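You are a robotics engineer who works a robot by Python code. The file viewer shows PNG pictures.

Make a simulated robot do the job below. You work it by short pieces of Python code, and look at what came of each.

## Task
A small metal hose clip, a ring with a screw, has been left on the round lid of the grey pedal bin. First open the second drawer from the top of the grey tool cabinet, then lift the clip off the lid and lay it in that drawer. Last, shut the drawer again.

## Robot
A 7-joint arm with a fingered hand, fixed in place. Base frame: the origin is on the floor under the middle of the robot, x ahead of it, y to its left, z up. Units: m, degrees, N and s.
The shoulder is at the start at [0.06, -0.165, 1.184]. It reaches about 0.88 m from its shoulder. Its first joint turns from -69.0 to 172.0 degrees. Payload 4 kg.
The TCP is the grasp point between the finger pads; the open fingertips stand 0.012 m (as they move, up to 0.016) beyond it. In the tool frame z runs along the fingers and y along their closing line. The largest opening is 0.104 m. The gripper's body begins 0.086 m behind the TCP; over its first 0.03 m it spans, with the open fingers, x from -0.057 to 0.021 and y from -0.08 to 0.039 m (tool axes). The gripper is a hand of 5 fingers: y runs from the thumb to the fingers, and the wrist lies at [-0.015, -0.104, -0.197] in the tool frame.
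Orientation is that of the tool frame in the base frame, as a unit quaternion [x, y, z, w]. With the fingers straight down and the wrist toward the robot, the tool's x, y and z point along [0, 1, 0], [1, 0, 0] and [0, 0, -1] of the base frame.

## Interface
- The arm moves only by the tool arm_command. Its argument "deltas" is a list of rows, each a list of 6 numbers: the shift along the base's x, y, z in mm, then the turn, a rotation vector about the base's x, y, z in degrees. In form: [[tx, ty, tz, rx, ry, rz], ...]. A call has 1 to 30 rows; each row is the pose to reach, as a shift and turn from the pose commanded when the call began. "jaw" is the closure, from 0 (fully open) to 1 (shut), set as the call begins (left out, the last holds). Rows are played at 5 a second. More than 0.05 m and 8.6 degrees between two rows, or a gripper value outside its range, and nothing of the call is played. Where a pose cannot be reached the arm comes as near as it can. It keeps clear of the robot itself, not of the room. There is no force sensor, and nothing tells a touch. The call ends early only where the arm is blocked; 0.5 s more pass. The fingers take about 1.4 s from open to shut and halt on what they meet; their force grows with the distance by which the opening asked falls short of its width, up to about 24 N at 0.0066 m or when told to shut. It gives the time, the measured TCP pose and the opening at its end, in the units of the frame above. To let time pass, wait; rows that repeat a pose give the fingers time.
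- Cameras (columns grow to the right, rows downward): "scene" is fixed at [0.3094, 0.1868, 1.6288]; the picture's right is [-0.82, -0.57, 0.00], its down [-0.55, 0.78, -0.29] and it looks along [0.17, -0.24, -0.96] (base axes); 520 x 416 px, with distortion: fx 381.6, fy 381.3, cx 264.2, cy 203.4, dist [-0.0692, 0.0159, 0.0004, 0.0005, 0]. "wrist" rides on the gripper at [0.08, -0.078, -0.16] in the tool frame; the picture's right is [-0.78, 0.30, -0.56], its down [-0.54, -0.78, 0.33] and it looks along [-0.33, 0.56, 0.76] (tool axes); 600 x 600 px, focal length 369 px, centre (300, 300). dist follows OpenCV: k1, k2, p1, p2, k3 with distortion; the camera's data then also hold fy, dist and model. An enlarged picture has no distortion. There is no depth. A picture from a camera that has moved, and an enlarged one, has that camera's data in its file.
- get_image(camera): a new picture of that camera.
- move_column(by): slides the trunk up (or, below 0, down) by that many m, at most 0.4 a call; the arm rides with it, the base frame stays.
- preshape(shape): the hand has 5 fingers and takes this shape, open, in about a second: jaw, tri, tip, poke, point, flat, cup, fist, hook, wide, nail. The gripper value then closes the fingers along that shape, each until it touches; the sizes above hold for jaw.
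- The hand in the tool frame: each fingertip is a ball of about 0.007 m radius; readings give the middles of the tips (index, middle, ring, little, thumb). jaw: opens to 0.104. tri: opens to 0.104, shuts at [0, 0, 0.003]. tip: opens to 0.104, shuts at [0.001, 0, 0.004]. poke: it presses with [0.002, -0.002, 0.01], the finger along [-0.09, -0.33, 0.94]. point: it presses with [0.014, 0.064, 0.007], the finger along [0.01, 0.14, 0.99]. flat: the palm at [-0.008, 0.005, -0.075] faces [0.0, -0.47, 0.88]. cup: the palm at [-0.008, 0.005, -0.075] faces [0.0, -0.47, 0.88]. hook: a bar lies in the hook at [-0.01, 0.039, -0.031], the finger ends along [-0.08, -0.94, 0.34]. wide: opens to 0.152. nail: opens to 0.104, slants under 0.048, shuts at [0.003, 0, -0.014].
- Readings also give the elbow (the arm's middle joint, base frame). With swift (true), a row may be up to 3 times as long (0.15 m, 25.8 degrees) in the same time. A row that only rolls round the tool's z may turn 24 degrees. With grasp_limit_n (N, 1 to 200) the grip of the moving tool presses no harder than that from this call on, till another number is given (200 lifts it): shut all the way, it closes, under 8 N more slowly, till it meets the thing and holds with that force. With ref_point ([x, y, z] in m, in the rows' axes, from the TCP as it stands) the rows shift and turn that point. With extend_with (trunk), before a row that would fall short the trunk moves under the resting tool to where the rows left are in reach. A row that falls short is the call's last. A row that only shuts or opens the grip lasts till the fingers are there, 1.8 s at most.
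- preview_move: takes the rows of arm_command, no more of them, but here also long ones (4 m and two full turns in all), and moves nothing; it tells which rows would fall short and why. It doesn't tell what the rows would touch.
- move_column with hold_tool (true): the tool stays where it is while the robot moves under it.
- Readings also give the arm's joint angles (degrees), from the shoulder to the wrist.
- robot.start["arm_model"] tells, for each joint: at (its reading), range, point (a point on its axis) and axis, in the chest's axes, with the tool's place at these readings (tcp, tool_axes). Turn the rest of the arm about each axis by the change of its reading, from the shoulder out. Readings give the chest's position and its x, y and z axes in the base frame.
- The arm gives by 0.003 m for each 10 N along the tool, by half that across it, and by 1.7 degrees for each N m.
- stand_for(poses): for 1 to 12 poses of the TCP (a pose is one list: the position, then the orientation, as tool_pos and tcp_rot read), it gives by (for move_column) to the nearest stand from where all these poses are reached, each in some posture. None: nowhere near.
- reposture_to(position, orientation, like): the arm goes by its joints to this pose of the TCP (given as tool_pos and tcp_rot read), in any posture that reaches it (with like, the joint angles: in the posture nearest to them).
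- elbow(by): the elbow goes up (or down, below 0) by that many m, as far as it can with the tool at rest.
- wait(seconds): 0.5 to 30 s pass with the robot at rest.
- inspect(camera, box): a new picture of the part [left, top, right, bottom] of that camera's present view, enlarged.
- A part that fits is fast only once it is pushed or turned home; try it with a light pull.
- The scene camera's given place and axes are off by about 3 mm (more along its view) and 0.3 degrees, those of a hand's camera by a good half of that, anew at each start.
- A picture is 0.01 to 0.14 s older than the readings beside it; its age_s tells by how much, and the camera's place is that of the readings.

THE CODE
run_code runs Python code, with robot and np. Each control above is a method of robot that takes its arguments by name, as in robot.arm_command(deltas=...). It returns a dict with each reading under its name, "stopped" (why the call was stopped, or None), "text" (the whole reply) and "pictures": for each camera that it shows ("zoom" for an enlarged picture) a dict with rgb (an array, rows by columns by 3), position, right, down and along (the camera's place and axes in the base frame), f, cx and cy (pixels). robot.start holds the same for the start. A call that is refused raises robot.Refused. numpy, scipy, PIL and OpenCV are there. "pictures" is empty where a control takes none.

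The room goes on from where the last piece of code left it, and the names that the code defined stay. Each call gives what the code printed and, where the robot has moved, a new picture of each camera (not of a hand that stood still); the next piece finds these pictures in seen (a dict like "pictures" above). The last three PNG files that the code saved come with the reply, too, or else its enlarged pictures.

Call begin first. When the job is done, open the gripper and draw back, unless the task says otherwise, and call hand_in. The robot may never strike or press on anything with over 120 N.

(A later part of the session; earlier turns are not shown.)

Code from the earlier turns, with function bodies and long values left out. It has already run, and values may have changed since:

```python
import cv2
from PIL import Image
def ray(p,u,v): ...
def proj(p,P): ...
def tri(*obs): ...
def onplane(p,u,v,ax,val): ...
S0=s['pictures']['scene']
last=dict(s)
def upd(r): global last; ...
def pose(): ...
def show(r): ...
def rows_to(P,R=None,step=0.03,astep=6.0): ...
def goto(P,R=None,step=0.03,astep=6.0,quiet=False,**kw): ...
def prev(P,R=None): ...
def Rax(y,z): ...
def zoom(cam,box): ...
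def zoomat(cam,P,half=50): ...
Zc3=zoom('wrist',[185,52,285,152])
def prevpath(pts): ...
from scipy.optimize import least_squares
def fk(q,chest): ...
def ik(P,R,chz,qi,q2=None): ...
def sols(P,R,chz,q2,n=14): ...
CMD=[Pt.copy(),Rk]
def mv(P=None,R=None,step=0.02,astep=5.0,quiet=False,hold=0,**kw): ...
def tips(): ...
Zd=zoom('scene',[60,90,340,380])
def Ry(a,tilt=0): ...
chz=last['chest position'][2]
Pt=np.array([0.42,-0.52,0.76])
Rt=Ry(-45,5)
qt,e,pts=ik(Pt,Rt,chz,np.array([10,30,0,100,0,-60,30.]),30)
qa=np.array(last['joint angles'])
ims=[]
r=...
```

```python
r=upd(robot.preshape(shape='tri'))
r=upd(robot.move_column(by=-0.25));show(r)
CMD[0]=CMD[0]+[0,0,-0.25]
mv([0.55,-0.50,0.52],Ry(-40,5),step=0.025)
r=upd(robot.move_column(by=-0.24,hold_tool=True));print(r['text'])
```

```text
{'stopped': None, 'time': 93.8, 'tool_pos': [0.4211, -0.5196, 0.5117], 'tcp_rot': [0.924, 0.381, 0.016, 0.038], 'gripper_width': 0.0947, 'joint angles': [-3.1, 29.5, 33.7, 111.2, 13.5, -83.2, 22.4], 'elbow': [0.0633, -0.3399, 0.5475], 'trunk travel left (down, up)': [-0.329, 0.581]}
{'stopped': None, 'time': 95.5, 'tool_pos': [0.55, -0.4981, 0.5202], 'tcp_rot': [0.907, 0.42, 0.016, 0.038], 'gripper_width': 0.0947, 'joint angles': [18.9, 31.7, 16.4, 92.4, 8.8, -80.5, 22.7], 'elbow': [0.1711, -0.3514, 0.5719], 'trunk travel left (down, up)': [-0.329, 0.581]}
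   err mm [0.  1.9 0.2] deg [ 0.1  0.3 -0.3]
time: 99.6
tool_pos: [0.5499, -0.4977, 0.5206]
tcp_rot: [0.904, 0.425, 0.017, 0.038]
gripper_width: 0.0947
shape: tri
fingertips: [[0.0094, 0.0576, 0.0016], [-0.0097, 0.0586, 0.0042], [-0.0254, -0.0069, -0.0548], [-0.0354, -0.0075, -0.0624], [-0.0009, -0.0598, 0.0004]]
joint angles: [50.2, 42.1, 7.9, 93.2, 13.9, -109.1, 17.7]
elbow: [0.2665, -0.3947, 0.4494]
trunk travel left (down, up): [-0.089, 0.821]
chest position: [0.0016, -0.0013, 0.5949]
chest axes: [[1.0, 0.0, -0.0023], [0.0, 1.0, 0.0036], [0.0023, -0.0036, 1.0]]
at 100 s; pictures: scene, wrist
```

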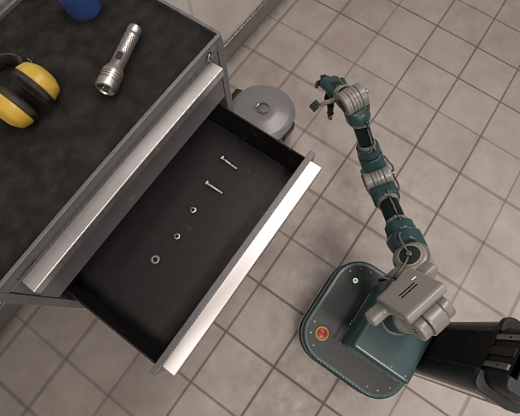

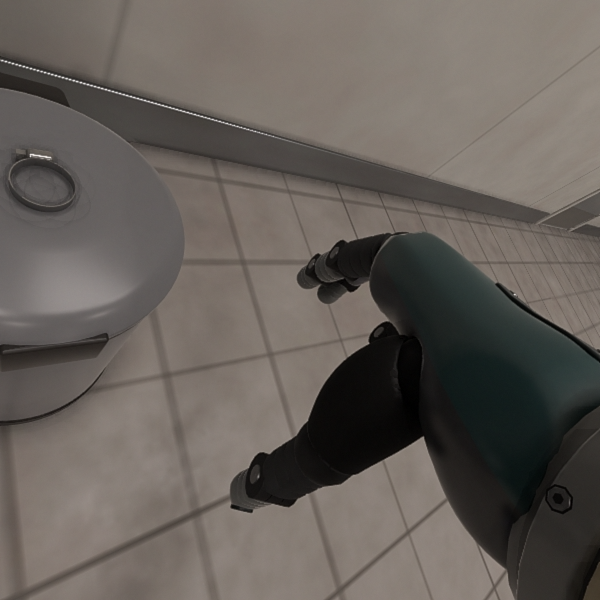

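```python
Zc4=zoom('wrist',[0,130,100,230])
for a,t in ((-55,0),(-55,4),(-55,7),(-50,3),(-60,6)):
    print(a,t);prevpath([([0.68,-0.46,0.47],Ry(a,t)),([0.749,-0.42,0.45],Ry(a,t)),([0.749,-0.42,0.39],Ry(a,t))])
```

```text
-55 0
every row is in reach
fingertips at the last pose, as now bent (base frame): [[0.79, -0.463, 0.388], [0.775, -0.474, 0.386], [0.725, -0.429, 0.445], [0.715, -0.434, 0.452], [0.715, -0.371, 0.389]]
-55 4
every row is in reach
fingertips at the last pose, as now bent (base frame): [[0.79, -0.463, 0.392], [0.776, -0.474, 0.391], [0.722, -0.426, 0.444], [0.713, -0.431, 0.451], [0.715, -0.371, 0.385]]
-55 7
every row is in reach
fingertips at the last pose, as now bent (base frame): [[0.79, -0.463, 0.396], [0.776, -0.474, 0.394], [0.721, -0.424, 0.444], [0.711, -0.428, 0.451], [0.716, -0.372, 0.382]]
-50 3
every row is in reach
fingertips at the last pose, as now bent (base frame): [[0.793, -0.46, 0.391], [0.78, -0.472, 0.39], [0.724, -0.429, 0.445], [0.714, -0.435, 0.452], [0.711, -0.375, 0.386]]
-60 6
every row is in reach
fingertips at the last pose, as now bent (base frame): [[0.786, -0.467, 0.395], [0.771, -0.476, 0.393], [0.721, -0.422, 0.444], [0.711, -0.426, 0.451], [0.72, -0.369, 0.383]]
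at 102 s; pictures: scene, wrist, 141_zoom.png
```

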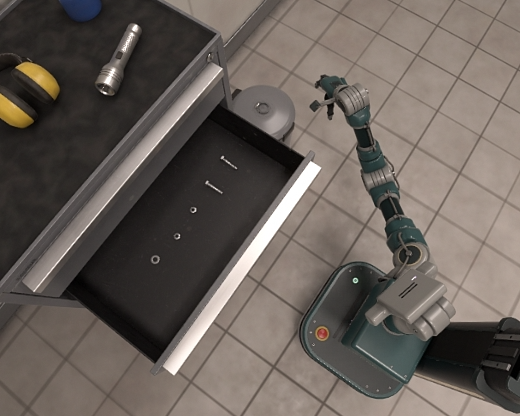

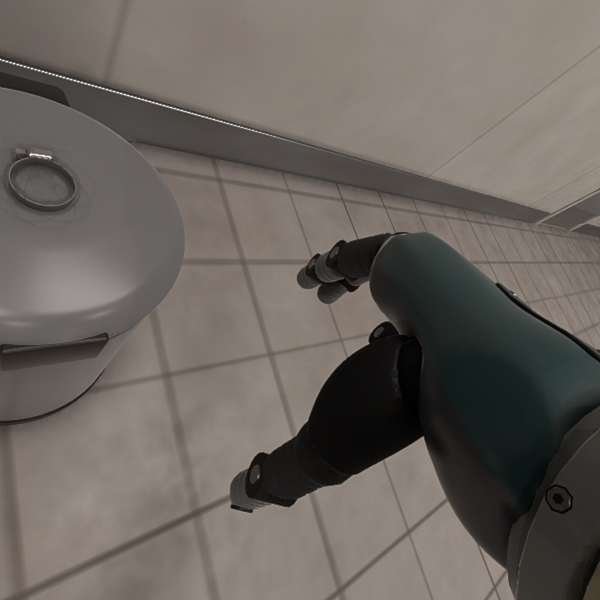

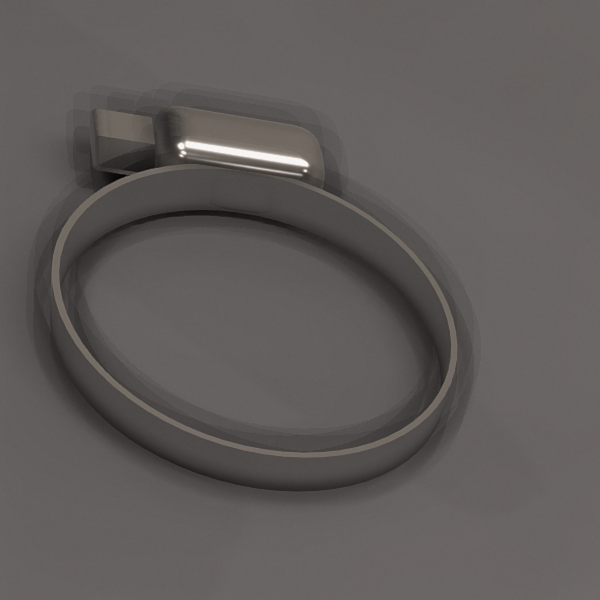

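```python
C0=np.array([0.749,-0.42,0.394])
Rg=Ry(-57,0)
mv([0.67,-0.46,0.47],Rg,step=0.02,jaw=0.35)
Zc5=zoomat('wrist',C0,60)
mv([0.72,-0.44,0.455],Rg,step=0.015)
Zc6=zoomat('wrist',C0,65)
print(last['fingertips'])
```

```text
{'stopped': None, 'time': 105.6, 'tool_pos': [0.6689, -0.458, 0.4711], 'tcp_rot': [0.959, 0.283, -0.001, -0.003], 'gripper_width': 0.0687, 'joint angles': [65.2, 28.9, -6.6, 63.3, -4.0, -100.3, 36.1], 'elbow': [0.3424, -0.3255, 0.4877], 'trunk travel left (down, up)': [-0.089, 0.821]}
   err mm [-1.1  2.   1.1] deg [ 0.3  0.2 -0.1]
{'stopped': None, 'time': 107.0, 'tool_pos': [0.7211, -0.438, 0.4586], 'tcp_rot': [0.959, 0.284, -0.001, -0.002], 'gripper_width': 0.0687, 'joint angles': [73.0, 23.5, -9.9, 46.1, -7.2, -90.9, 39.4], 'elbow': [0.3636, -0.2968, 0.5184], 'trunk travel left (down, up)': [-0.089, 0.821]}
   err mm [1.1 2.  3.6] deg [ 0.2  0.2 -0. ]
[[0.0086, 0.0417, 0.0045], [-0.0091, 0.0408, 0.0045], [-0.0254, -0.0069, -0.0548], [-0.0354, -0.0075, -0.0624], [-0.0005, -0.0424, 0.003]]
at 107 s; pictures: scene, wrist, 150_zoom.png, 153_zoom.png
```

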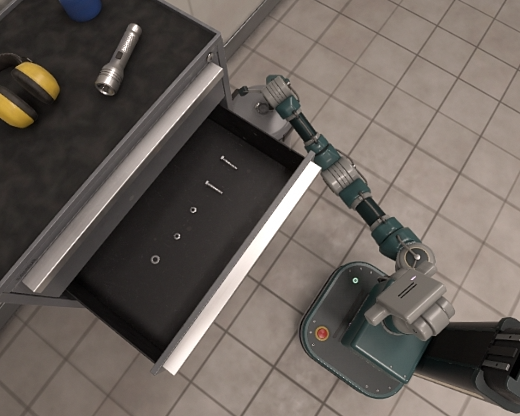

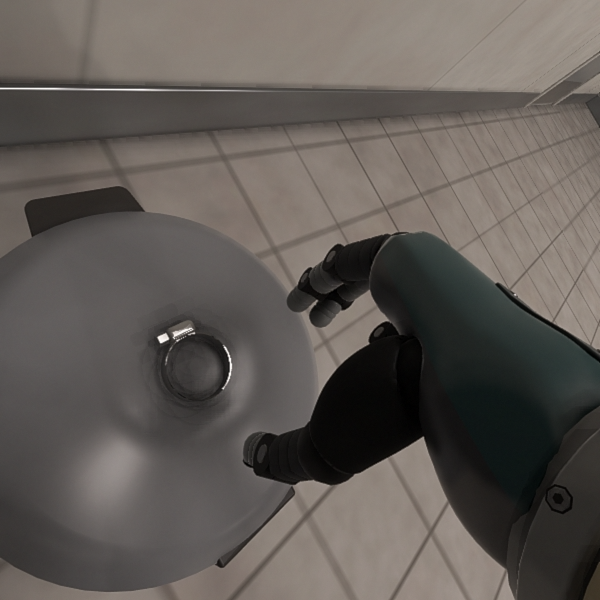

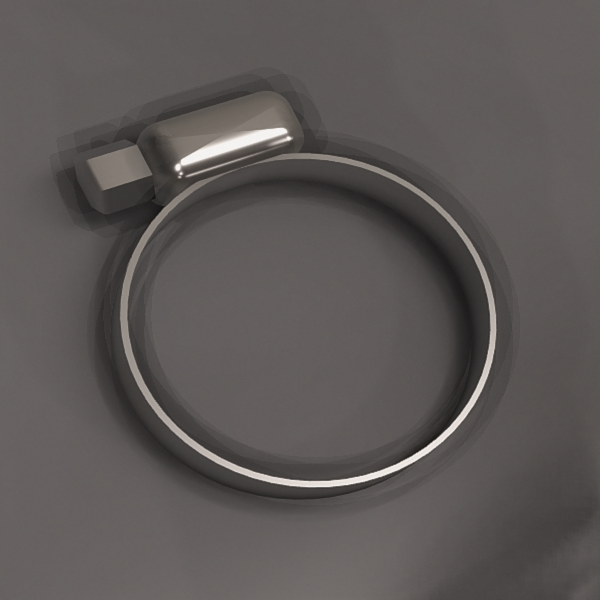

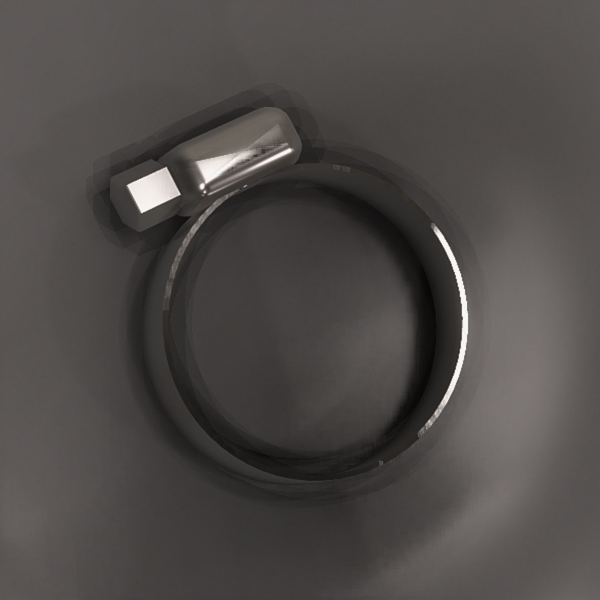

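```python
obs={'c4':(Zc4,[(52,272),(80,203),(170,166),(250,170),(340,198),(420,262),(457,350),(420,425),(300,457),(200,436),(100,372)]),
'c5':(Zc5,[(120,310),(140,236),(200,178),(310,153),(400,174),(470,238),(496,325),(470,410),(400,467),(315,487),(220,467),(150,402)]),
'c6':(Zc6,[(163,310),(178,250),(215,200),(340,165),(437,224),(468,322),(455,388),(423,437),(381,466),(310,480),(230,455),(180,392)]),
'c3':(Zc3,[(203,275),(240,234),(374,372),(335,408),(300,252),(350,305),(225,338)])}
def fitc(keys,tilt=False):
    def f(x):
        n=np.array([x[4],x[5],1.]) if tilt else np.array([0,0,1.])
        e=[]
        for k in keys:
            p,uvs=obs[k]
            for u,v in uvs:
                o,d=ray(p,u,v);t=((x[:3]-o)@n)/(d@n);e.append(np.linalg.norm(o+t*d-x[:3])-x[3])
        return np.array(e)*1000
    o=least_squares(f,[0.749,-0.42,0.394,0.0215,0,0]);return o.x.round(4),np.sqrt(np.mean(o.fun**2)).round(2)
for ks in (['c4','c5','c6','c3'],['c4','c5','c6'],['c5','c6'],['c4','c6'],['c3','c6']):
    print(ks,fitc(ks),fitc(ks,True))
print('hex corner',tri((Zc5,86,161),(Zc6,127,185),(Zc4,96,110)),tri((Zc5,101,189),(Zc6,140,213),(Zc4,100,137)))
print('housing end',onplane(Zc6,285,112,2,0.392),onplane(Zc6,300,155,2,0.392))
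# ring height: lower edge of near wall
for zz in (0.384,0.386,0.388):
    P=onplane(Zc4,300,491,2,zz);print(zz,np.linalg.norm(P[:2]-fitc(['c4','c5','c6'])[0][:2]))
```

```text
['c4', 'c5', 'c6', 'c3'] (array([ 0.7461, -0.4196,  0.3972,  0.0215,  0.    ,  0.    ]), np.float64(0.74)) (array([ 0.7458, -0.4194,  0.3976,  0.0212, -0.0654, -0.0087]), np.float64(0.53))
['c4', 'c5', 'c6'] (array([ 0.7457, -0.419 ,  0.3988,  0.0212,  0.    ,  0.    ]), np.float64(0.51)) (array([ 0.7456, -0.419 ,  0.3988,  0.0211, -0.0494, -0.002 ]), np.float64(0.43))
['c5', 'c6'] (array([ 0.7459, -0.4195,  0.3983,  0.0212,  0.    ,  0.    ]), np.float64(0.3)) (array([ 0.7458, -0.4195,  0.3984,  0.0211, -0.0667,  0.0031]), np.float64(0.21))
['c4', 'c6'] (array([ 0.7458, -0.4189,  0.3988,  0.0212,  0.    ,  0.    ]), np.float64(0.58)) (array([ 0.7456, -0.4189,  0.3988,  0.021 , -0.0481, -0.007 ]), np.float64(0.49))
['c3', 'c6'] (array([ 0.746 , -0.4202,  0.3968,  0.0215,  0.    ,  0.    ]), np.float64(0.63)) (array([ 0.7458, -0.4201,  0.3972,  0.0212, -0.0592,  0.0024]), np.float64(0.23))
hex corner (array([ 0.7726, -0.4043,  0.3994]), [0.0002, 0.0006, 0.0007]) (array([ 0.7688, -0.4043,  0.3991]), [0.0002, 0.0005, 0.0006])
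housing end [ 0.7739 -0.4317  0.392 ] [ 0.7675 -0.4306  0.392 ]
0.384 0.01706956355622489
0.386 0.018320753259623353
0.388 0.019682479518597307
at 107 s; pictures: none, as the robot has not moved
```

```python
r=upd(robot.elbow(by=0.04));show(r)
Rg=Ry(-60,0)
mv([0.746,-0.4195,0.432],Rg,step=0.01,hold=2)
print(tips())
def overlay(p,pts,name,rad=None):
    im=np.ascontiguousarray(p['rgb']).copy()
    im=(255*(im/255.)**0.7).astype(np.uint8)
    for P in pts:
        u,v=proj(p,P)
        rr=2 if rad is None else int(rad*p['f']/((np.array(P)-p['position'])@p['along']))
        cv2.circle(im,(int(round(u)),int(round(v))),rr,(255,0,0),1)
    Image.fromarray(im).save(name)
Zc7=zoom('wrist',[170,240,420,490])
overlay(Zc7,tips()[[0,1,4]],'o1.png',0.007)
```

```text
{'stopped': None, 'time': 108.5, 'tool_pos': [0.7212, -0.438, 0.4584], 'tcp_rot': [0.959, 0.284, -0.001, -0.002], 'gripper_width': 0.0687, 'joint angles': [80.3, 35.0, -46.0, 45.8, 25.0, -88.8, 53.1], 'elbow': [0.3431, -0.3493, 0.5575], 'trunk travel left (down, up)': [-0.089, 0.821]}
{'stopped': None, 'time': 110.2, 'tool_pos': [0.7469, -0.4197, 0.4335], 'tcp_rot': [0.966, 0.26, 0.0, 0.001], 'gripper_width': 0.0687, 'joint angles': [82.6, 27.5, -47.5, 33.3, 21.5, -83.6, 56.1], 'elbow': [0.3692, -0.3088, 0.5658], 'trunk travel left (down, up)': [-0.089, 0.821]}
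   err mm [ 0.9 -0.2  1.5] deg [-0.1 -0.   0.1]
[[ 0.7753 -0.4515  0.4291]
 [ 0.7595 -0.4596  0.4291]
 [ 0.7214 -0.4264  0.4883]
 [ 0.7125 -0.4309  0.4959]
 [ 0.7252 -0.3833  0.4304]]
at 110 s; pictures: scene, wrist, o1.png
```

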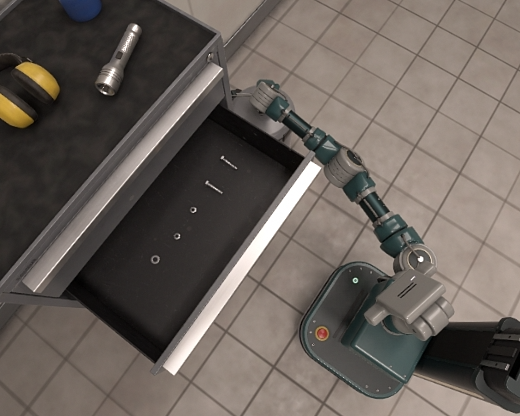

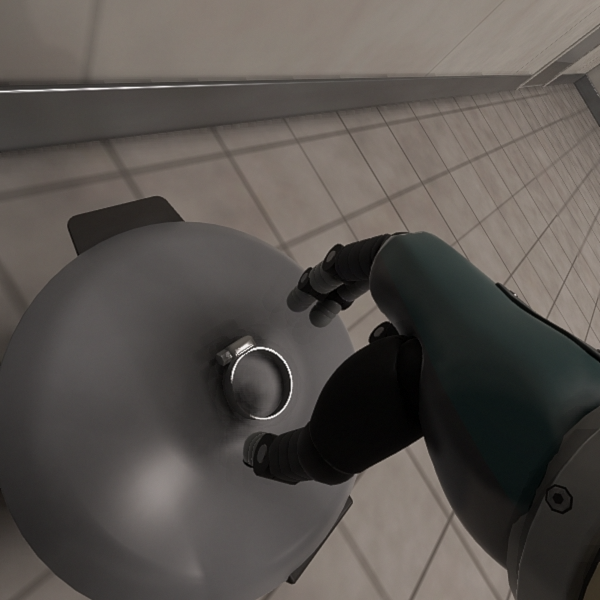

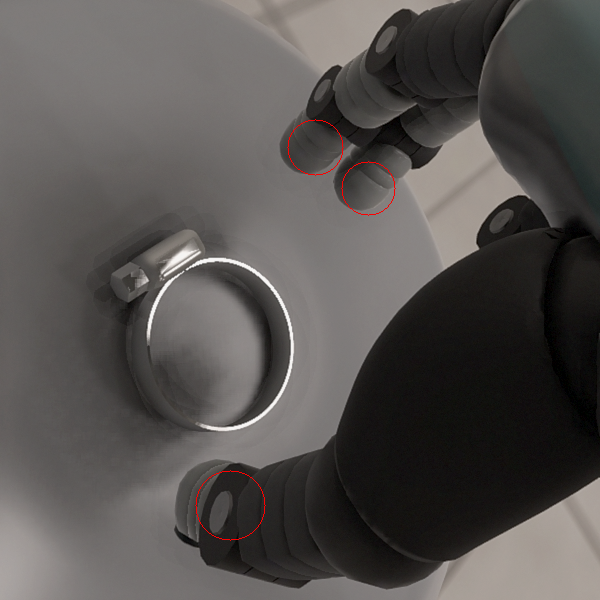

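```python
obs['c7']=(Zc7,[(146,335),(160,290),(185,268),(220,258),(262,273),(286,308),(294,350),(284,393),(258,421),(225,431),(196,425)])
for ks in (['c7'],['c5','c7'],['c4','c5','c6','c7'],['c3','c4','c5','c6','c7']):
    print(ks,fitc(ks),fitc(ks,True))
mv([0.7455,-0.4195,0.408],step=0.006,hold=2,jaw=0.42)
print(tips(),last['fingertips'])
Zc8=zoom('wrist',[200,250,400,450])
overlay(Zc8,tips()[[0,1,4]],'o1.png',0.007)
```

```text
['c7'] (array([ 0.7791, -0.3097,  0.5946,  0.    ,  0.    ,  0.    ]), np.float64(0.0)) (array([ 0.7791, -0.3097,  0.5946,  0.    , -0.0926,  0.0469]), np.float64(0.0))
['c5', 'c7'] (array([ 0.7459, -0.4194,  0.3979,  0.0213,  0.    ,  0.    ]), np.float64(0.28)) (array([ 0.7458, -0.4194,  0.3979,  0.0212, -0.0551,  0.0158]), np.float64(0.16))
['c4', 'c5', 'c6', 'c7'] (array([ 0.7458, -0.419 ,  0.3986,  0.0212,  0.    ,  0.    ]), np.float64(0.47)) (array([ 0.7457, -0.419 ,  0.3986,  0.0211, -0.0464,  0.0024]), np.float64(0.39))
['c3', 'c4', 'c5', 'c6', 'c7'] (array([ 0.746 , -0.4195,  0.3974,  0.0214,  0.    ,  0.    ]), np.float64(0.69)) (array([ 0.7458, -0.4194,  0.3977,  0.0212, -0.0605, -0.0031]), np.float64(0.49))
{'stopped': None, 'time': 112.4, 'tool_pos': [0.7469, -0.4187, 0.4093], 'tcp_rot': [0.966, 0.26, 0.001, 0.0], 'gripper_width': 0.0586, 'joint angles': [79.8, 28.0, -47.1, 34.6, 21.3, -82.3, 57.4], 'elbow': [0.3644, -0.3116, 0.5529], 'trunk travel left (down, up)': [-0.089, 0.821]}
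   err mm [1.4 0.8 1.3] deg [ 0.  -0.1  0.1]
[[ 0.773  -0.447   0.4053]
 [ 0.758  -0.4552  0.4052]
 [ 0.7218 -0.425   0.4653]
 [ 0.7124 -0.43    0.4716]
 [ 0.7283 -0.3866  0.4062]] [[0.0084, 0.0376, 0.004], [-0.0087, 0.0371, 0.0041], [-0.0248, -0.0071, -0.0561], [-0.0354, -0.0075, -0.0624], [0.0, -0.0371, 0.0031]]
at 112 s; pictures: scene, wrist, o1.png
```

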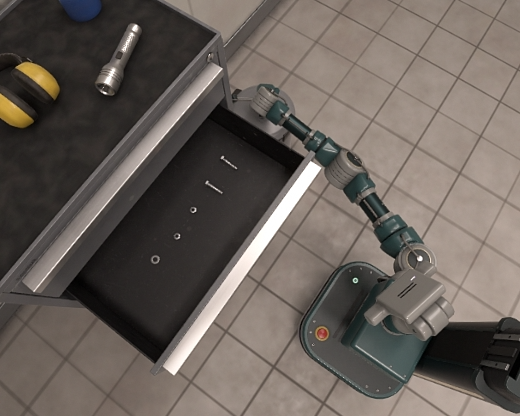

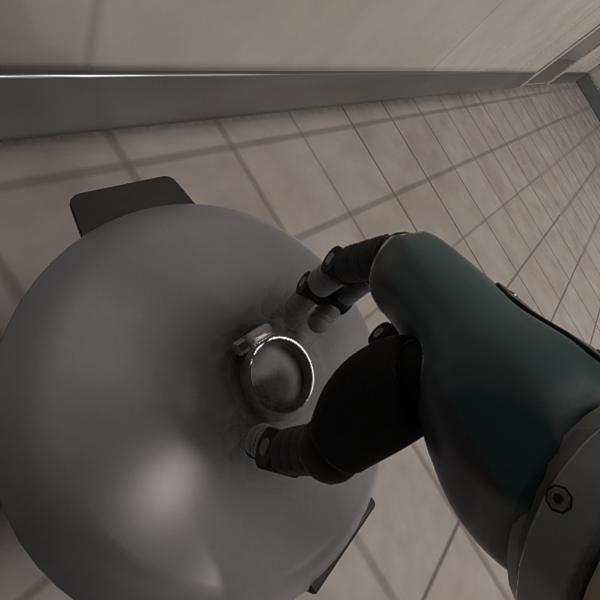

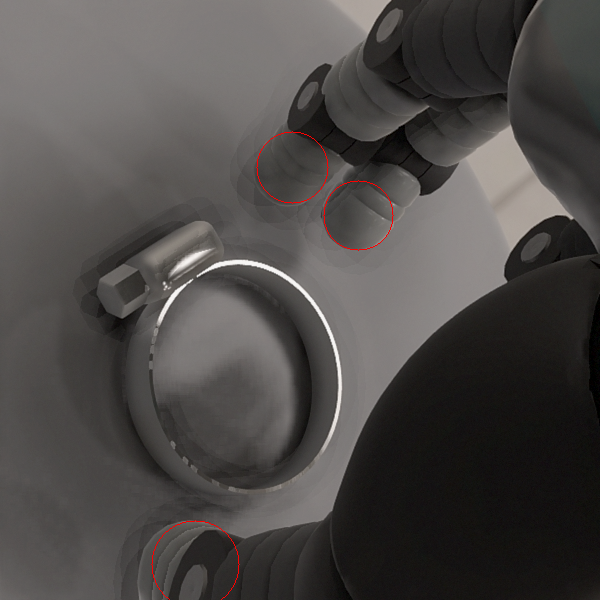

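```python
for z in (0.403,0.400,0.398,0.396):
    mv([0.745,-0.420,z],step=0.003,hold=2,quiet=True)
    print(z,pose()[0],(pose()[1]*CMD[1].inv()).as_rotvec(degrees=True).round(2),[last['fingertips'][i] for i in (0,1,4)],last['gripper_width'])
    if pose()[0][2]-z>0.003: break
Zc9=zoom('wrist',[200,250,400,450])
overlay(Zc9,tips()[[0,1,4]],'o1.png',0.007)
```

```text
0.403 [ 0.7451 -0.4207  0.403 ] [-0.11 -0.03  0.13] [[0.0084, 0.0376, 0.004], [-0.0087, 0.0371, 0.0041], [0.0, -0.0371, 0.0031]] 0.0586
0.4 [ 0.7441 -0.4193  0.402 ] [-0.11 -0.03  0.13] [[0.0084, 0.0376, 0.004], [-0.0087, 0.0371, 0.0041], [0.0, -0.0371, 0.0031]] 0.0586
0.398 [ 0.7451 -0.4191  0.3999] [ 0.03 -0.11  0.13] [[0.0084, 0.0376, 0.004], [-0.0087, 0.0371, 0.0041], [0.0, -0.0371, 0.0031]] 0.0586
0.396 [ 0.7455 -0.4193  0.4001] [-0.3  -0.2   0.13] [[0.0084, 0.0376, 0.004], [-0.0087, 0.0371, 0.0041], [0.0005, -0.0391, 0.0034]] 0.0598
at 116 s; pictures: scene, wrist, o1.png
```

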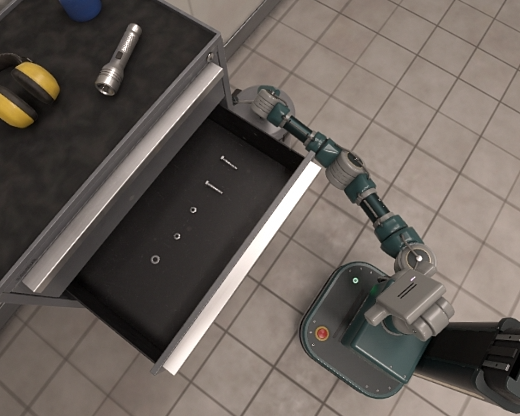

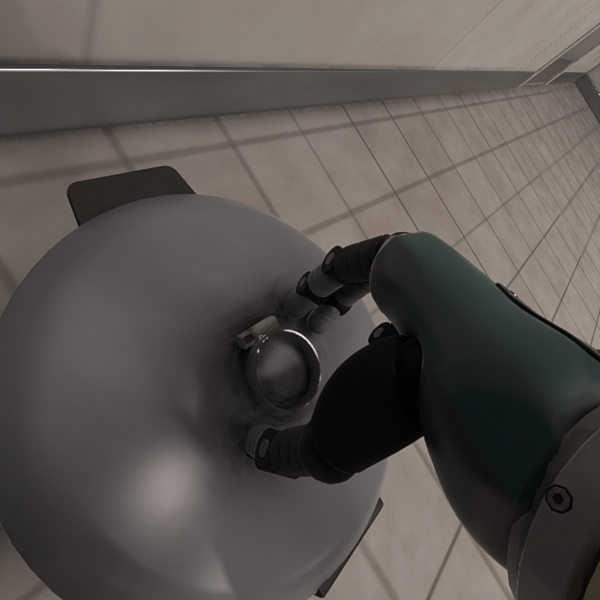

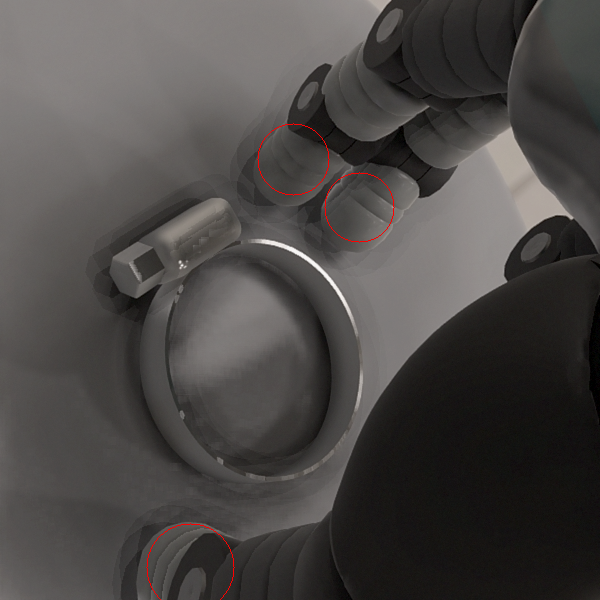

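```python
mv([0.745,-0.420,0.399],step=0.003,hold=1)
r=mv(jaw=1.0,grasp_limit_n=7,hold=8)
print(tips(),last['fingertips'])
Zc10=zoom('wrist',[200,250,400,450])
overlay(Zc10,tips()[[0,1,4]],'o1.png',0.007)
```

```text
{'stopped': None, 'time': 116.2, 'tool_pos': [0.7451, -0.4189, 0.4006], 'tcp_rot': [0.966, 0.26, 0.0, 0.001], 'gripper_width': 0.0601, 'joint angles': [78.5, 28.5, -46.9, 35.7, 21.2, -82.0, 58.0], 'elbow': [0.3638, -0.3139, 0.5445], 'trunk travel left (down, up)': [-0.089, 0.821]}
   err mm [0.1 1.1 1.6] deg [-0.1 -0.   0.1]
{'stopped': None, 'time': 119.1, 'tool_pos': [0.7455, -0.4189, 0.401], 'tcp_rot': [0.966, 0.26, 0.0, 0.002], 'gripper_width': 0.0349, 'joint angles': [78.6, 28.4, -46.9, 35.5, 21.1, -81.9, 57.9], 'elbow': [0.3634, -0.3152, 0.5443], 'trunk travel left (down, up)': [-0.089, 0.821]}
   err mm [0.5 1.1 2. ] deg [-0.2 -0.1  0.1]
[[ 0.7633 -0.4346  0.3967]
 [ 0.7494 -0.4432  0.3973]
 [ 0.7211 -0.4262  0.4664]
 [ 0.7103 -0.432   0.4714]
 [ 0.7315 -0.3952  0.3974]] [[0.0075, 0.0225, 0.0044], [-0.0088, 0.023, 0.0038], [-0.0248, -0.0057, -0.0654], [-0.0371, -0.0061, -0.0704], [-0.0002, -0.0275, 0.0035]]
at 119 s; pictures: scene, wrist, o1.png
```

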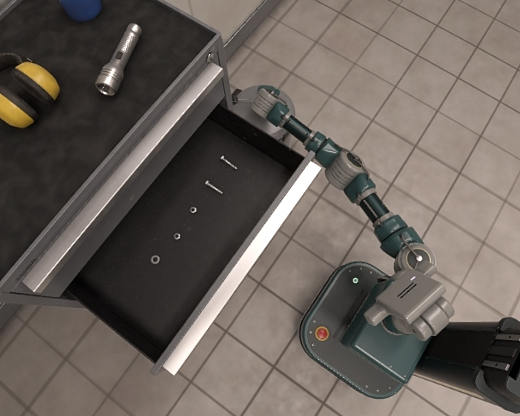

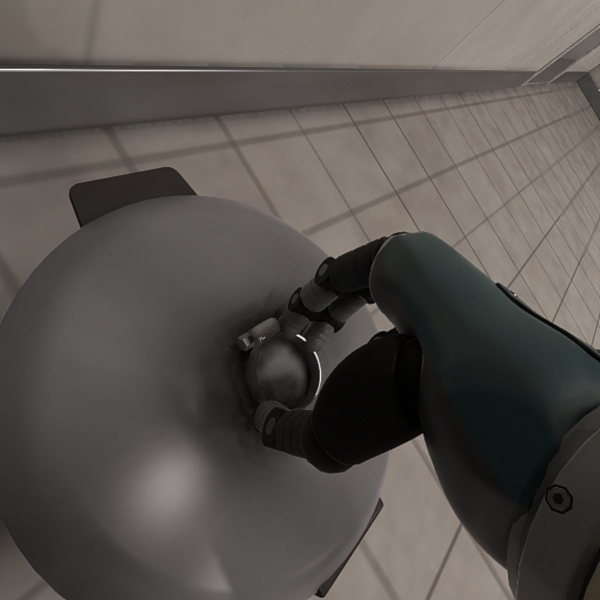

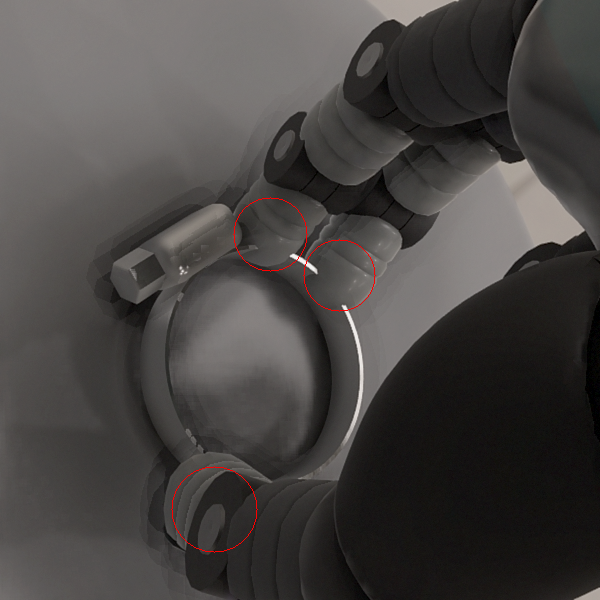

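```python
mv([0.745,-0.420,0.413],step=0.004,hold=1)
print(tips(),last['fingertips'])
Zc11=zoom('wrist',[200,250,400,450])
overlay(Zc11,[],'o1.png',0.007)
```

```text
{'stopped': None, 'time': 120.2, 'tool_pos': [0.744, -0.4187, 0.4135], 'tcp_rot': [0.966, 0.26, 0.0, 0.001], 'gripper_width': 0.0348, 'joint angles': [79.8, 28.4, -46.7, 35.8, 21.1, -83.3, 57.3], 'elbow': [0.366, -0.3158, 0.5492], 'trunk travel left (down, up)': [-0.089, 0.821]}
   err mm [-1.   1.3  0.5] deg [-0.1 -0.   0.1]
[[ 0.7618 -0.4344  0.4091]
 [ 0.7479 -0.443   0.4097]
 [ 0.7201 -0.4265  0.4784]
 [ 0.7087 -0.4333  0.4839]
 [ 0.73   -0.395   0.4099]] [[0.0075, 0.0225, 0.0044], [-0.0088, 0.023, 0.0038], [-0.0246, -0.0051, -0.0649], [-0.0379, -0.0049, -0.0704], [-0.0002, -0.0275, 0.0035]]
at 120 s; pictures: scene, wrist, o1.png
```

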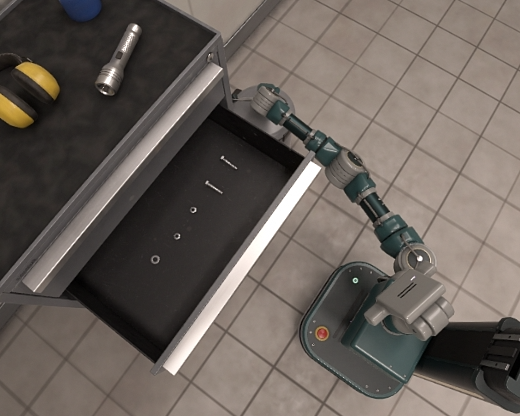

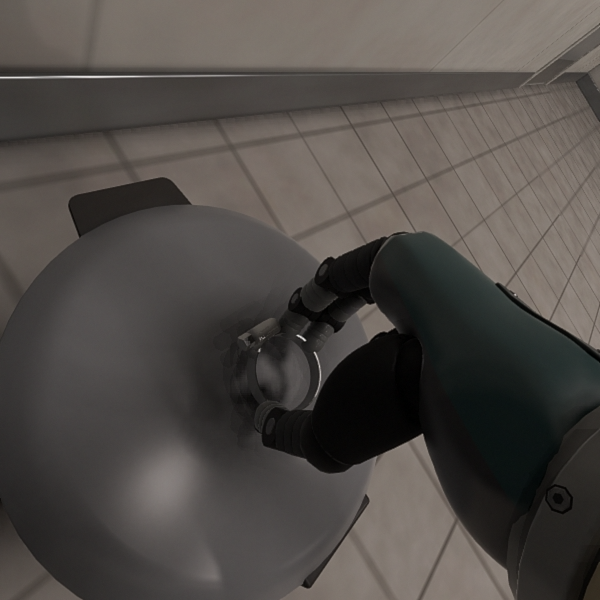

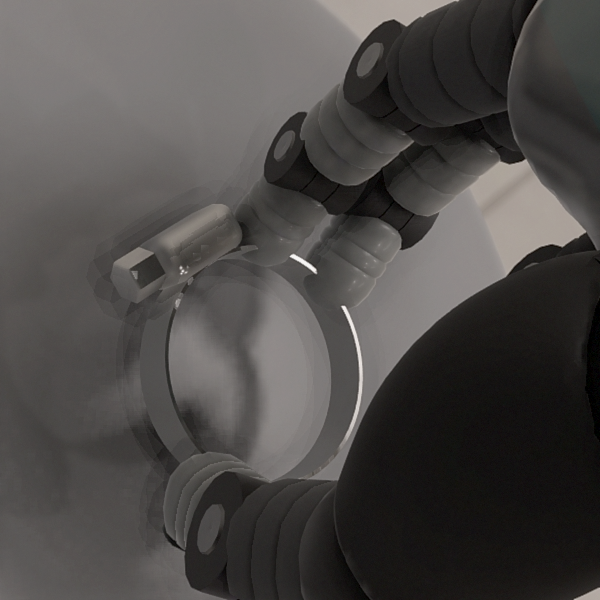

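```python
r=upd(robot.wait(seconds=5));print(r['gripper_width'])
Zc12=zoom('wrist',[200,250,400,450])
overlay(Zc12,[],'o1.png')
mv([0.735,-0.425,0.445],step=0.007)
Zc13=zoom('wrist',[200,250,400,450])
overlay(Zc13,[],'o2.png')
```

```text
0.0348
{'stopped': None, 'time': 126.7, 'tool_pos': [0.7358, -0.4223, 0.4463], 'tcp_rot': [0.966, 0.26, 0.001, 0.001], 'gripper_width': 0.0348, 'joint angles': [81.2, 30.3, -45.8, 39.7, 21.3, -87.4, 56.0], 'elbow': [0.3589, -0.3266, 0.5597], 'trunk travel left (down, up)': [-0.089, 0.821]}
   err mm [0.8 2.7 1.3] deg [-0.1 -0.1  0.1]
at 127 s; pictures: scene, wrist, o1.png, o2.png
```

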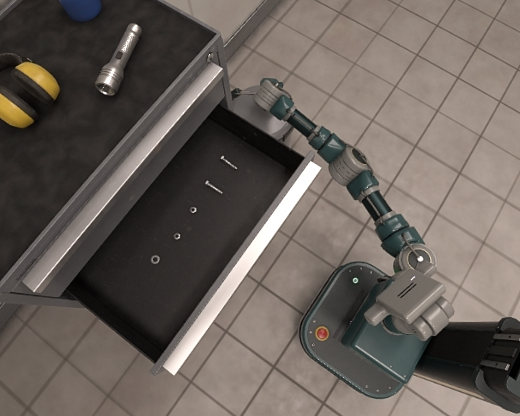

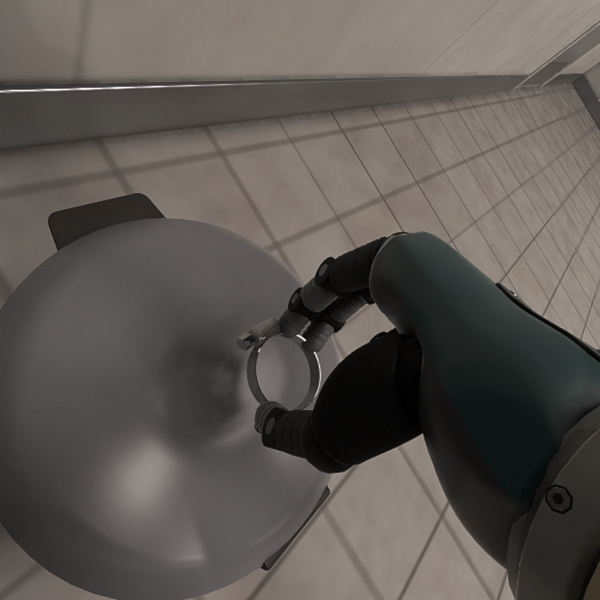

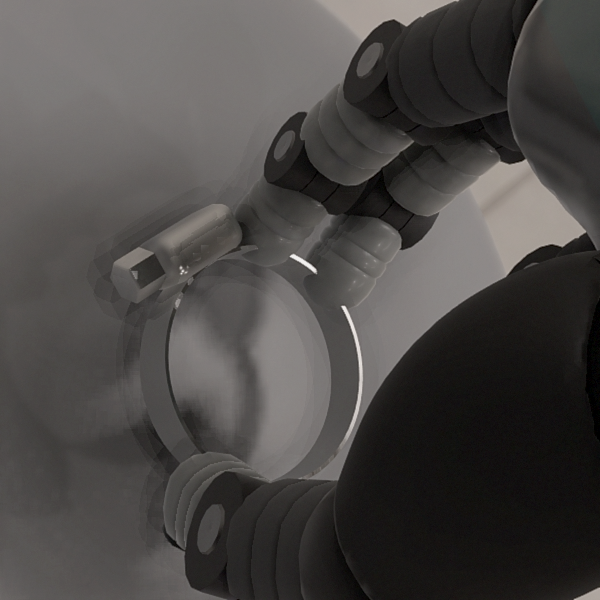

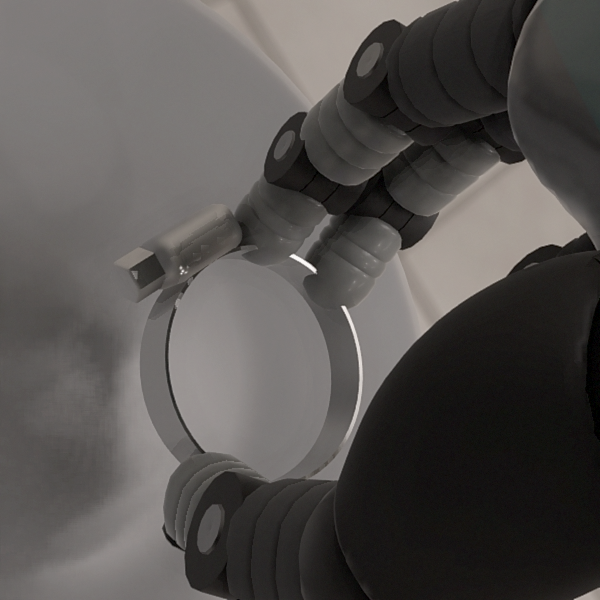

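```python
mv([0.63,-0.47,0.47],Ry(-45,0),step=0.012,astep=2)
if last['gripper_width']>0.03:
    r=upd(robot.move_column(by=0.38));show(r)
    CMD[0]=CMD[0]+[0,0,0.38]
```

```text
{'stopped': None, 'time': 129.2, 'tool_pos': [0.6289, -0.4692, 0.472], 'tcp_rot': [0.924, 0.383, -0.001, -0.002], 'gripper_width': 0.0344, 'joint angles': [68.1, 54.6, -38.9, 76.0, 37.7, -93.8, 46.8], 'elbow': [0.2598, -0.4346, 0.5298], 'trunk travel left (down, up)': [-0.089, 0.821]}
   err mm [-1.1  0.8  2. ] deg [0.2 0.2 0. ]
{'stopped': None, 'time': 134.7, 'tool_pos': [0.6306, -0.4679, 0.851], 'tcp_rot': [0.924, 0.381, -0.002, -0.002], 'gripper_width': 0.0336, 'joint angles': [68.2, 54.9, -39.6, 76.3, 38.2, -93.6, 47.3], 'elbow': [0.2567, -0.4374, 0.9126], 'trunk travel left (down, up)': [-0.469, 0.441]}
at 135 s; pictures: scene, wrist
```

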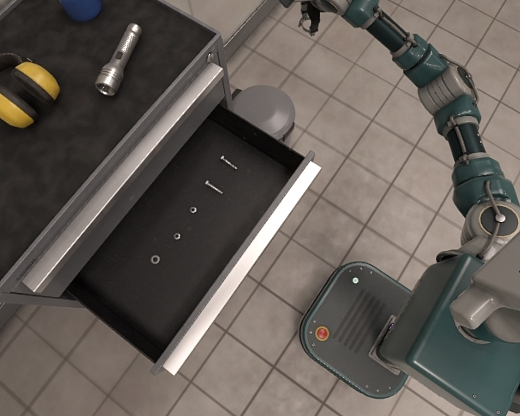

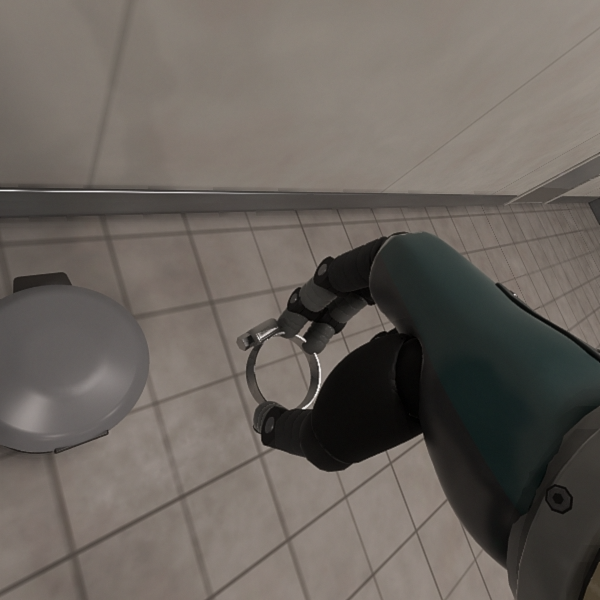

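```python
Zc14=zoom('wrist',[200,250,400,450]);overlay(Zc14,[],'o1.png');print(last['fingertips'])
for a,b in (((130,241),(155,259.5)),((152,218),(177.5,236)),((168,192),(193,210))):
    print([(z,(onplane(S0,*a,2,z)-onplane(S0,*b,2,z))[0].round(4)) for z in (0.58,0.6,0.62,0.64)])
for n,uv in dict(b1h=(295,99),b1t=(316,113),b2h=(273,133),b2t=(295,148),n1=(254,172),n2=(231,208),w=(200,241)).items():
    print(n,onplane(Zd,*uv,2,0.61))
print('panel top',onplane(Zd,416,90,2,0.757),onplane(Zd,424,94,2,0.757),onplane(Zd,190,404,2,0.757))
Zd2=zoom('scene',[190,90,330,200]);overlay(Zd2,[],'o2.png')
```

```text
[[0.0094, 0.0233, 0.004], [-0.0092, 0.0239, 0.0041], [-0.0248, -0.004, -0.0649], [-0.0379, -0.0049, -0.0704], [0.0011, -0.0271, 0.0022]]
[(0.58, np.float64(0.0914)), (0.6, np.float64(0.0896)), (0.62, np.float64(0.088)), (0.64, np.float64(0.0862))]
[(0.58, np.float64(0.0929)), (0.6, np.float64(0.0911)), (0.62, np.float64(0.0893)), (0.64, np.float64(0.0876))]
[(0.58, np.float64(0.0936)), (0.6, np.float64(0.0919)), (0.62, np.float64(0.0901)), (0.64, np.float64(0.0883))]
b1h [ 0.665  -0.1083  0.61  ]
b1t [ 0.6108 -0.1082  0.61  ]
b2h [ 0.6565 -0.0227  0.61  ]
b2t [ 0.6006 -0.0227  0.61  ]
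n1 [0.6371 0.0645 0.61  ]
n2 [0.6287 0.1476 0.61  ]
w [0.6368 0.2319 0.61  ]
panel top [ 0.4474 -0.2038  0.757 ] [ 0.4315 -0.2055  0.757 ] [0.4441 0.423  0.757 ]
at 135 s; pictures: o1.png, o2.png
```

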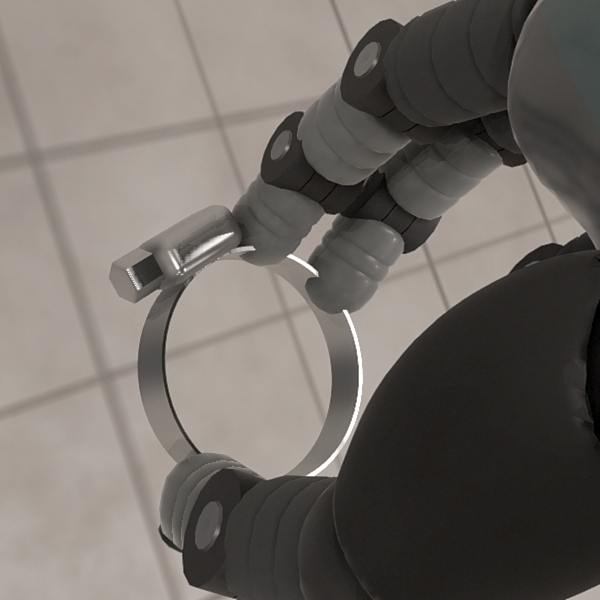

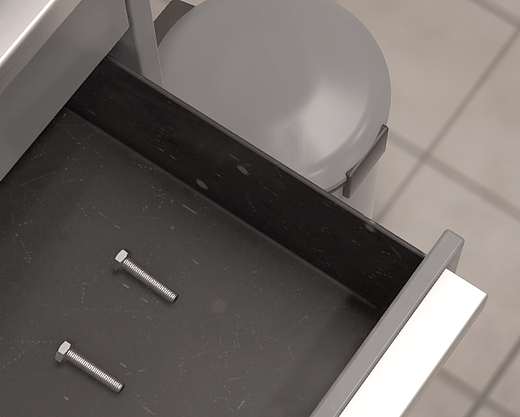

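```python
mv([0.57,-0.42,0.83],Ry(-50,0),step=0.012,astep=2)
r=upd(robot.move_column(by=0.1,hold_tool=True));show(r)
for y,a in ((0.04,-65),(-0.065,-65)):
    prevpath([([0.57,-0.25,0.83],Ry(-55)),([0.57,y,0.83],Ry(a)),([0.58,y,0.7],Ry(a)),([0.585,y,0.6],Ry(a))])
    qi=np.array(last['joint angles'])
    for z in (0.83,0.61):
        for q2 in (10,30):
            q,e,pts=ik(np.array([0.585,y,z]),Ry(a),last['chest position'][2],qi,q2);print(y,z,q.round(0),round(e,1),pts[3].round(2),pts[5].round(2))
```

```text
{'stopped': None, 'time': 136.5, 'tool_pos': [0.5691, -0.4185, 0.8293], 'tcp_rot': [0.94, 0.341, 0.001, 0.002], 'gripper_width': 0.0336, 'joint angles': [58.4, 60.8, -37.0, 97.2, 39.7, -102.6, 63.9], 'elbow': [0.2186, -0.4549, 0.8925], 'trunk travel left (down, up)': [-0.469, 0.441]}
   err mm [-0.9  1.5 -0.7] deg [-0.2 -0.2 -0.1]
{'stopped': None, 'time': 138.6, 'tool_pos': [0.5705, -0.4196, 0.8286], 'tcp_rot': [0.94, 0.342, 0.0, 0.0], 'gripper_width': 0.0312, 'joint angles': [46.4, 61.7, -39.5, 97.1, 36.2, -90.8, 70.6], 'elbow': [0.194, -0.4571, 0.965], 'trunk travel left (down, up)': [-0.569, 0.341]}
every row is in reach
fingertips at the last pose, as now bent (base frame): [[0.602, 0.024, 0.596], [0.586, 0.017, 0.597], [0.559, 0.034, 0.666], [0.548, 0.03, 0.672], [0.572, 0.065, 0.598]]
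0.04 0.83 [  84.    4.  -90.   74.   57. -113.  130.] 1.8 [ 0.4  -0.17  1.04] [0.53 0.13 1.03]
0.04 0.83 [  84.    5.  -90.   76.   57. -112.  131.] 7.1 [ 0.4  -0.18  1.04] [0.52 0.12 1.03]
0.04 0.61 [ 60.  -2. -90.  54.  35. -95. 128.] 4.5 [ 0.35 -0.13  0.91] [0.52 0.12 0.81]
0.04 0.61 [ 60.   0. -90.  58.  35. -95. 129.] 10.6 [ 0.36 -0.15  0.91] [0.52 0.11 0.81]
every row is in reach
fingertips at the last pose, as now bent (base frame): [[0.602, -0.081, 0.596], [0.586, -0.088, 0.597], [0.559, -0.071, 0.666], [0.548, -0.075, 0.672], [0.572, -0.04, 0.598]]
-0.065 0.83 [ 112.   10. -130.   87.   89.  -83.  136.] 0.0 [ 0.38 -0.21  1.19] [0.53 0.02 1.03]
-0.065 0.83 [  84.   21.  -90.   88.   56. -111.  127.] 2.5 [ 0.38 -0.27  1.04] [0.53 0.02 1.03]
-0.065 0.61 [  45.   10.  -63.   68.   10. -101.  112.] 0.0 [ 0.31 -0.21  0.84] [0.53 0.02 0.81]
-0.065 0.61 [ 60.  15. -90.  70.  35. -94. 127.] 4.6 [ 0.35 -0.23  0.91] [0.52 0.02 0.81]
at 139 s; pictures: scene, wrist
```

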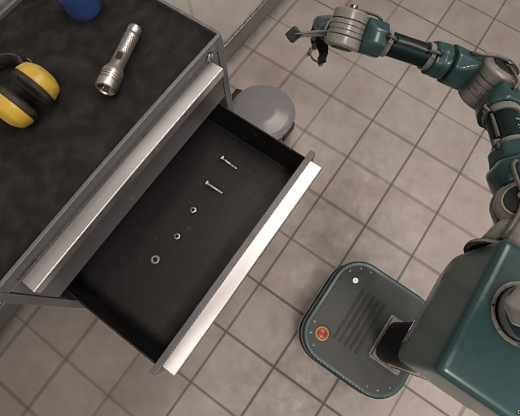

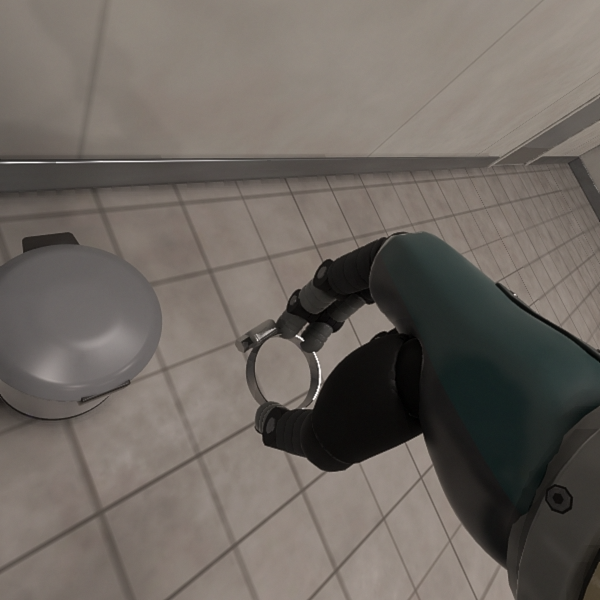

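```python
Zc15=zoom('wrist',[200,250,400,450]);overlay(Zc15,[],'o1.png');print(last['fingertips'],last['gripper_width'])
```

```text
[[0.0091, 0.023, 0.005], [-0.0081, 0.0231, 0.0042], [-0.0248, -0.004, -0.0649], [-0.0379, -0.0049, -0.0704], [-0.0002, -0.027, 0.0034]] 0.0312
at 139 s; pictures: o1.png
```

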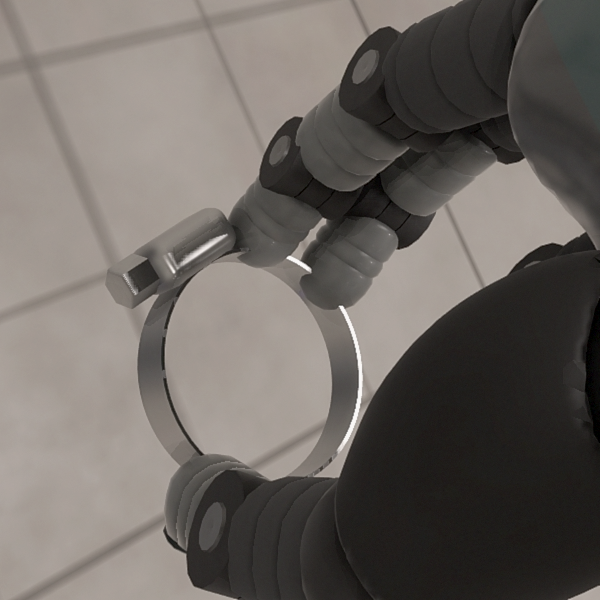

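```python
mv([0.565,-0.25,0.82],Ry(-55),step=0.016,astep=2)
mv([0.565,-0.06,0.82],Ry(-62),step=0.016,astep=2)
Wd1=robot.get_image(camera='wrist')['pictures']['wrist']
overlay(Wd1,[],'o1.png')
print(last['fingertips'])
```

```text
{'stopped': None, 'time': 141.2, 'tool_pos': [0.5637, -0.2481, 0.8202], 'tcp_rot': [0.953, 0.303, 0.002, -0.001], 'gripper_width': 0.0313, 'joint angles': [50.8, 42.3, -47.1, 105.3, 25.6, -112.7, 88.0], 'elbow': [0.2693, -0.3856, 0.9238], 'trunk travel left (down, up)': [-0.569, 0.341]}
   err mm [-1.3  1.9  0.2] deg [ 0.2 -0.2  0.3]
{'stopped': None, 'time': 144.6, 'tool_pos': [0.5639, -0.0597, 0.8196], 'tcp_rot': [0.97, 0.242, -0.001, 0.0], 'gripper_width': 0.0334, 'joint angles': [79.6, 21.1, -85.9, 93.2, 51.4, -115.4, 126.8], 'elbow': [0.3792, -0.2682, 1.0139], 'trunk travel left (down, up)': [-0.569, 0.341]}
   err mm [-1.1  0.3 -0.4] deg [-0.   0.1  0. ]
[[0.009, 0.0219, 0.0043], [-0.0081, 0.0231, 0.0042], [-0.0248, -0.004, -0.0649], [-0.0379, -0.0049, -0.0704], [0.0005, -0.0273, 0.0033]]
at 145 s; pictures: scene, wrist, o1.png
```

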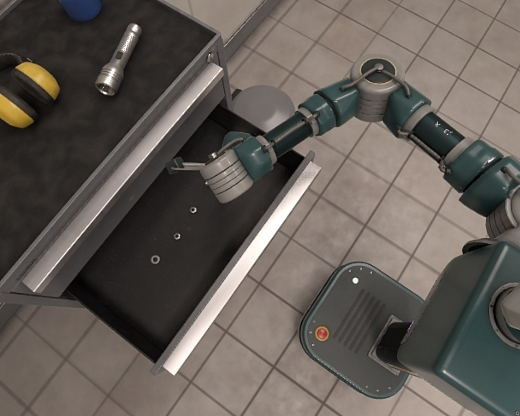

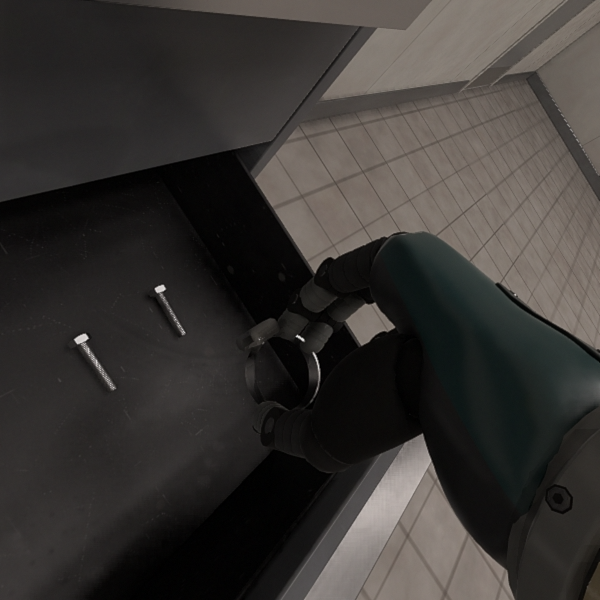

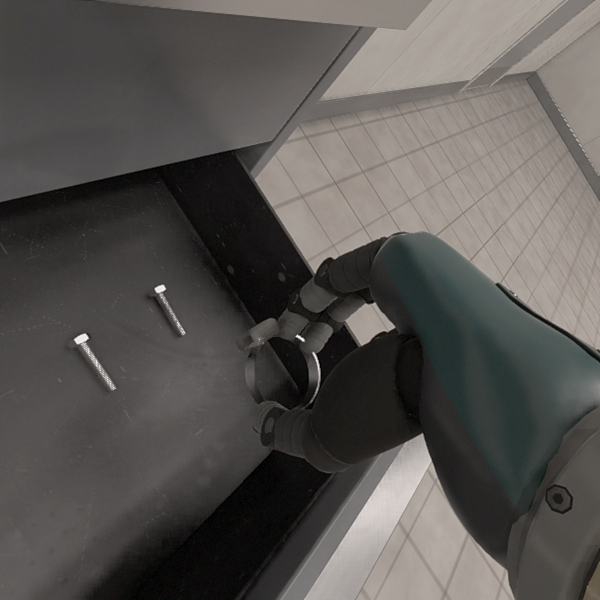

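```python
Zb1=zoom('wrist',[50,260,200,410]);overlay(Zb1,[],'o1.png')
mv([0.575,-0.06,0.70],Ry(-62),step=0.012)
Zb2=zoomat('wrist',[0.63,-0.07,0.6],110);overlay(Zb2,[],'o2.png')
```

```text
{'stopped': None, 'time': 147.2, 'tool_pos': [0.5737, -0.0576, 0.6991], 'tcp_rot': [0.97, 0.242, -0.001, 0.0], 'gripper_width': 0.0328, 'joint angles': [74.6, 17.7, -98.8, 83.1, 48.7, -100.0, 131.5], 'elbow': [0.378, -0.2494, 0.9854], 'trunk travel left (down, up)': [-0.569, 0.341]}
   err mm [-1.3  2.4 -0.9] deg [-0.   0.1  0. ]
at 147 s; pictures: scene, wrist, o1.png, o2.png
```

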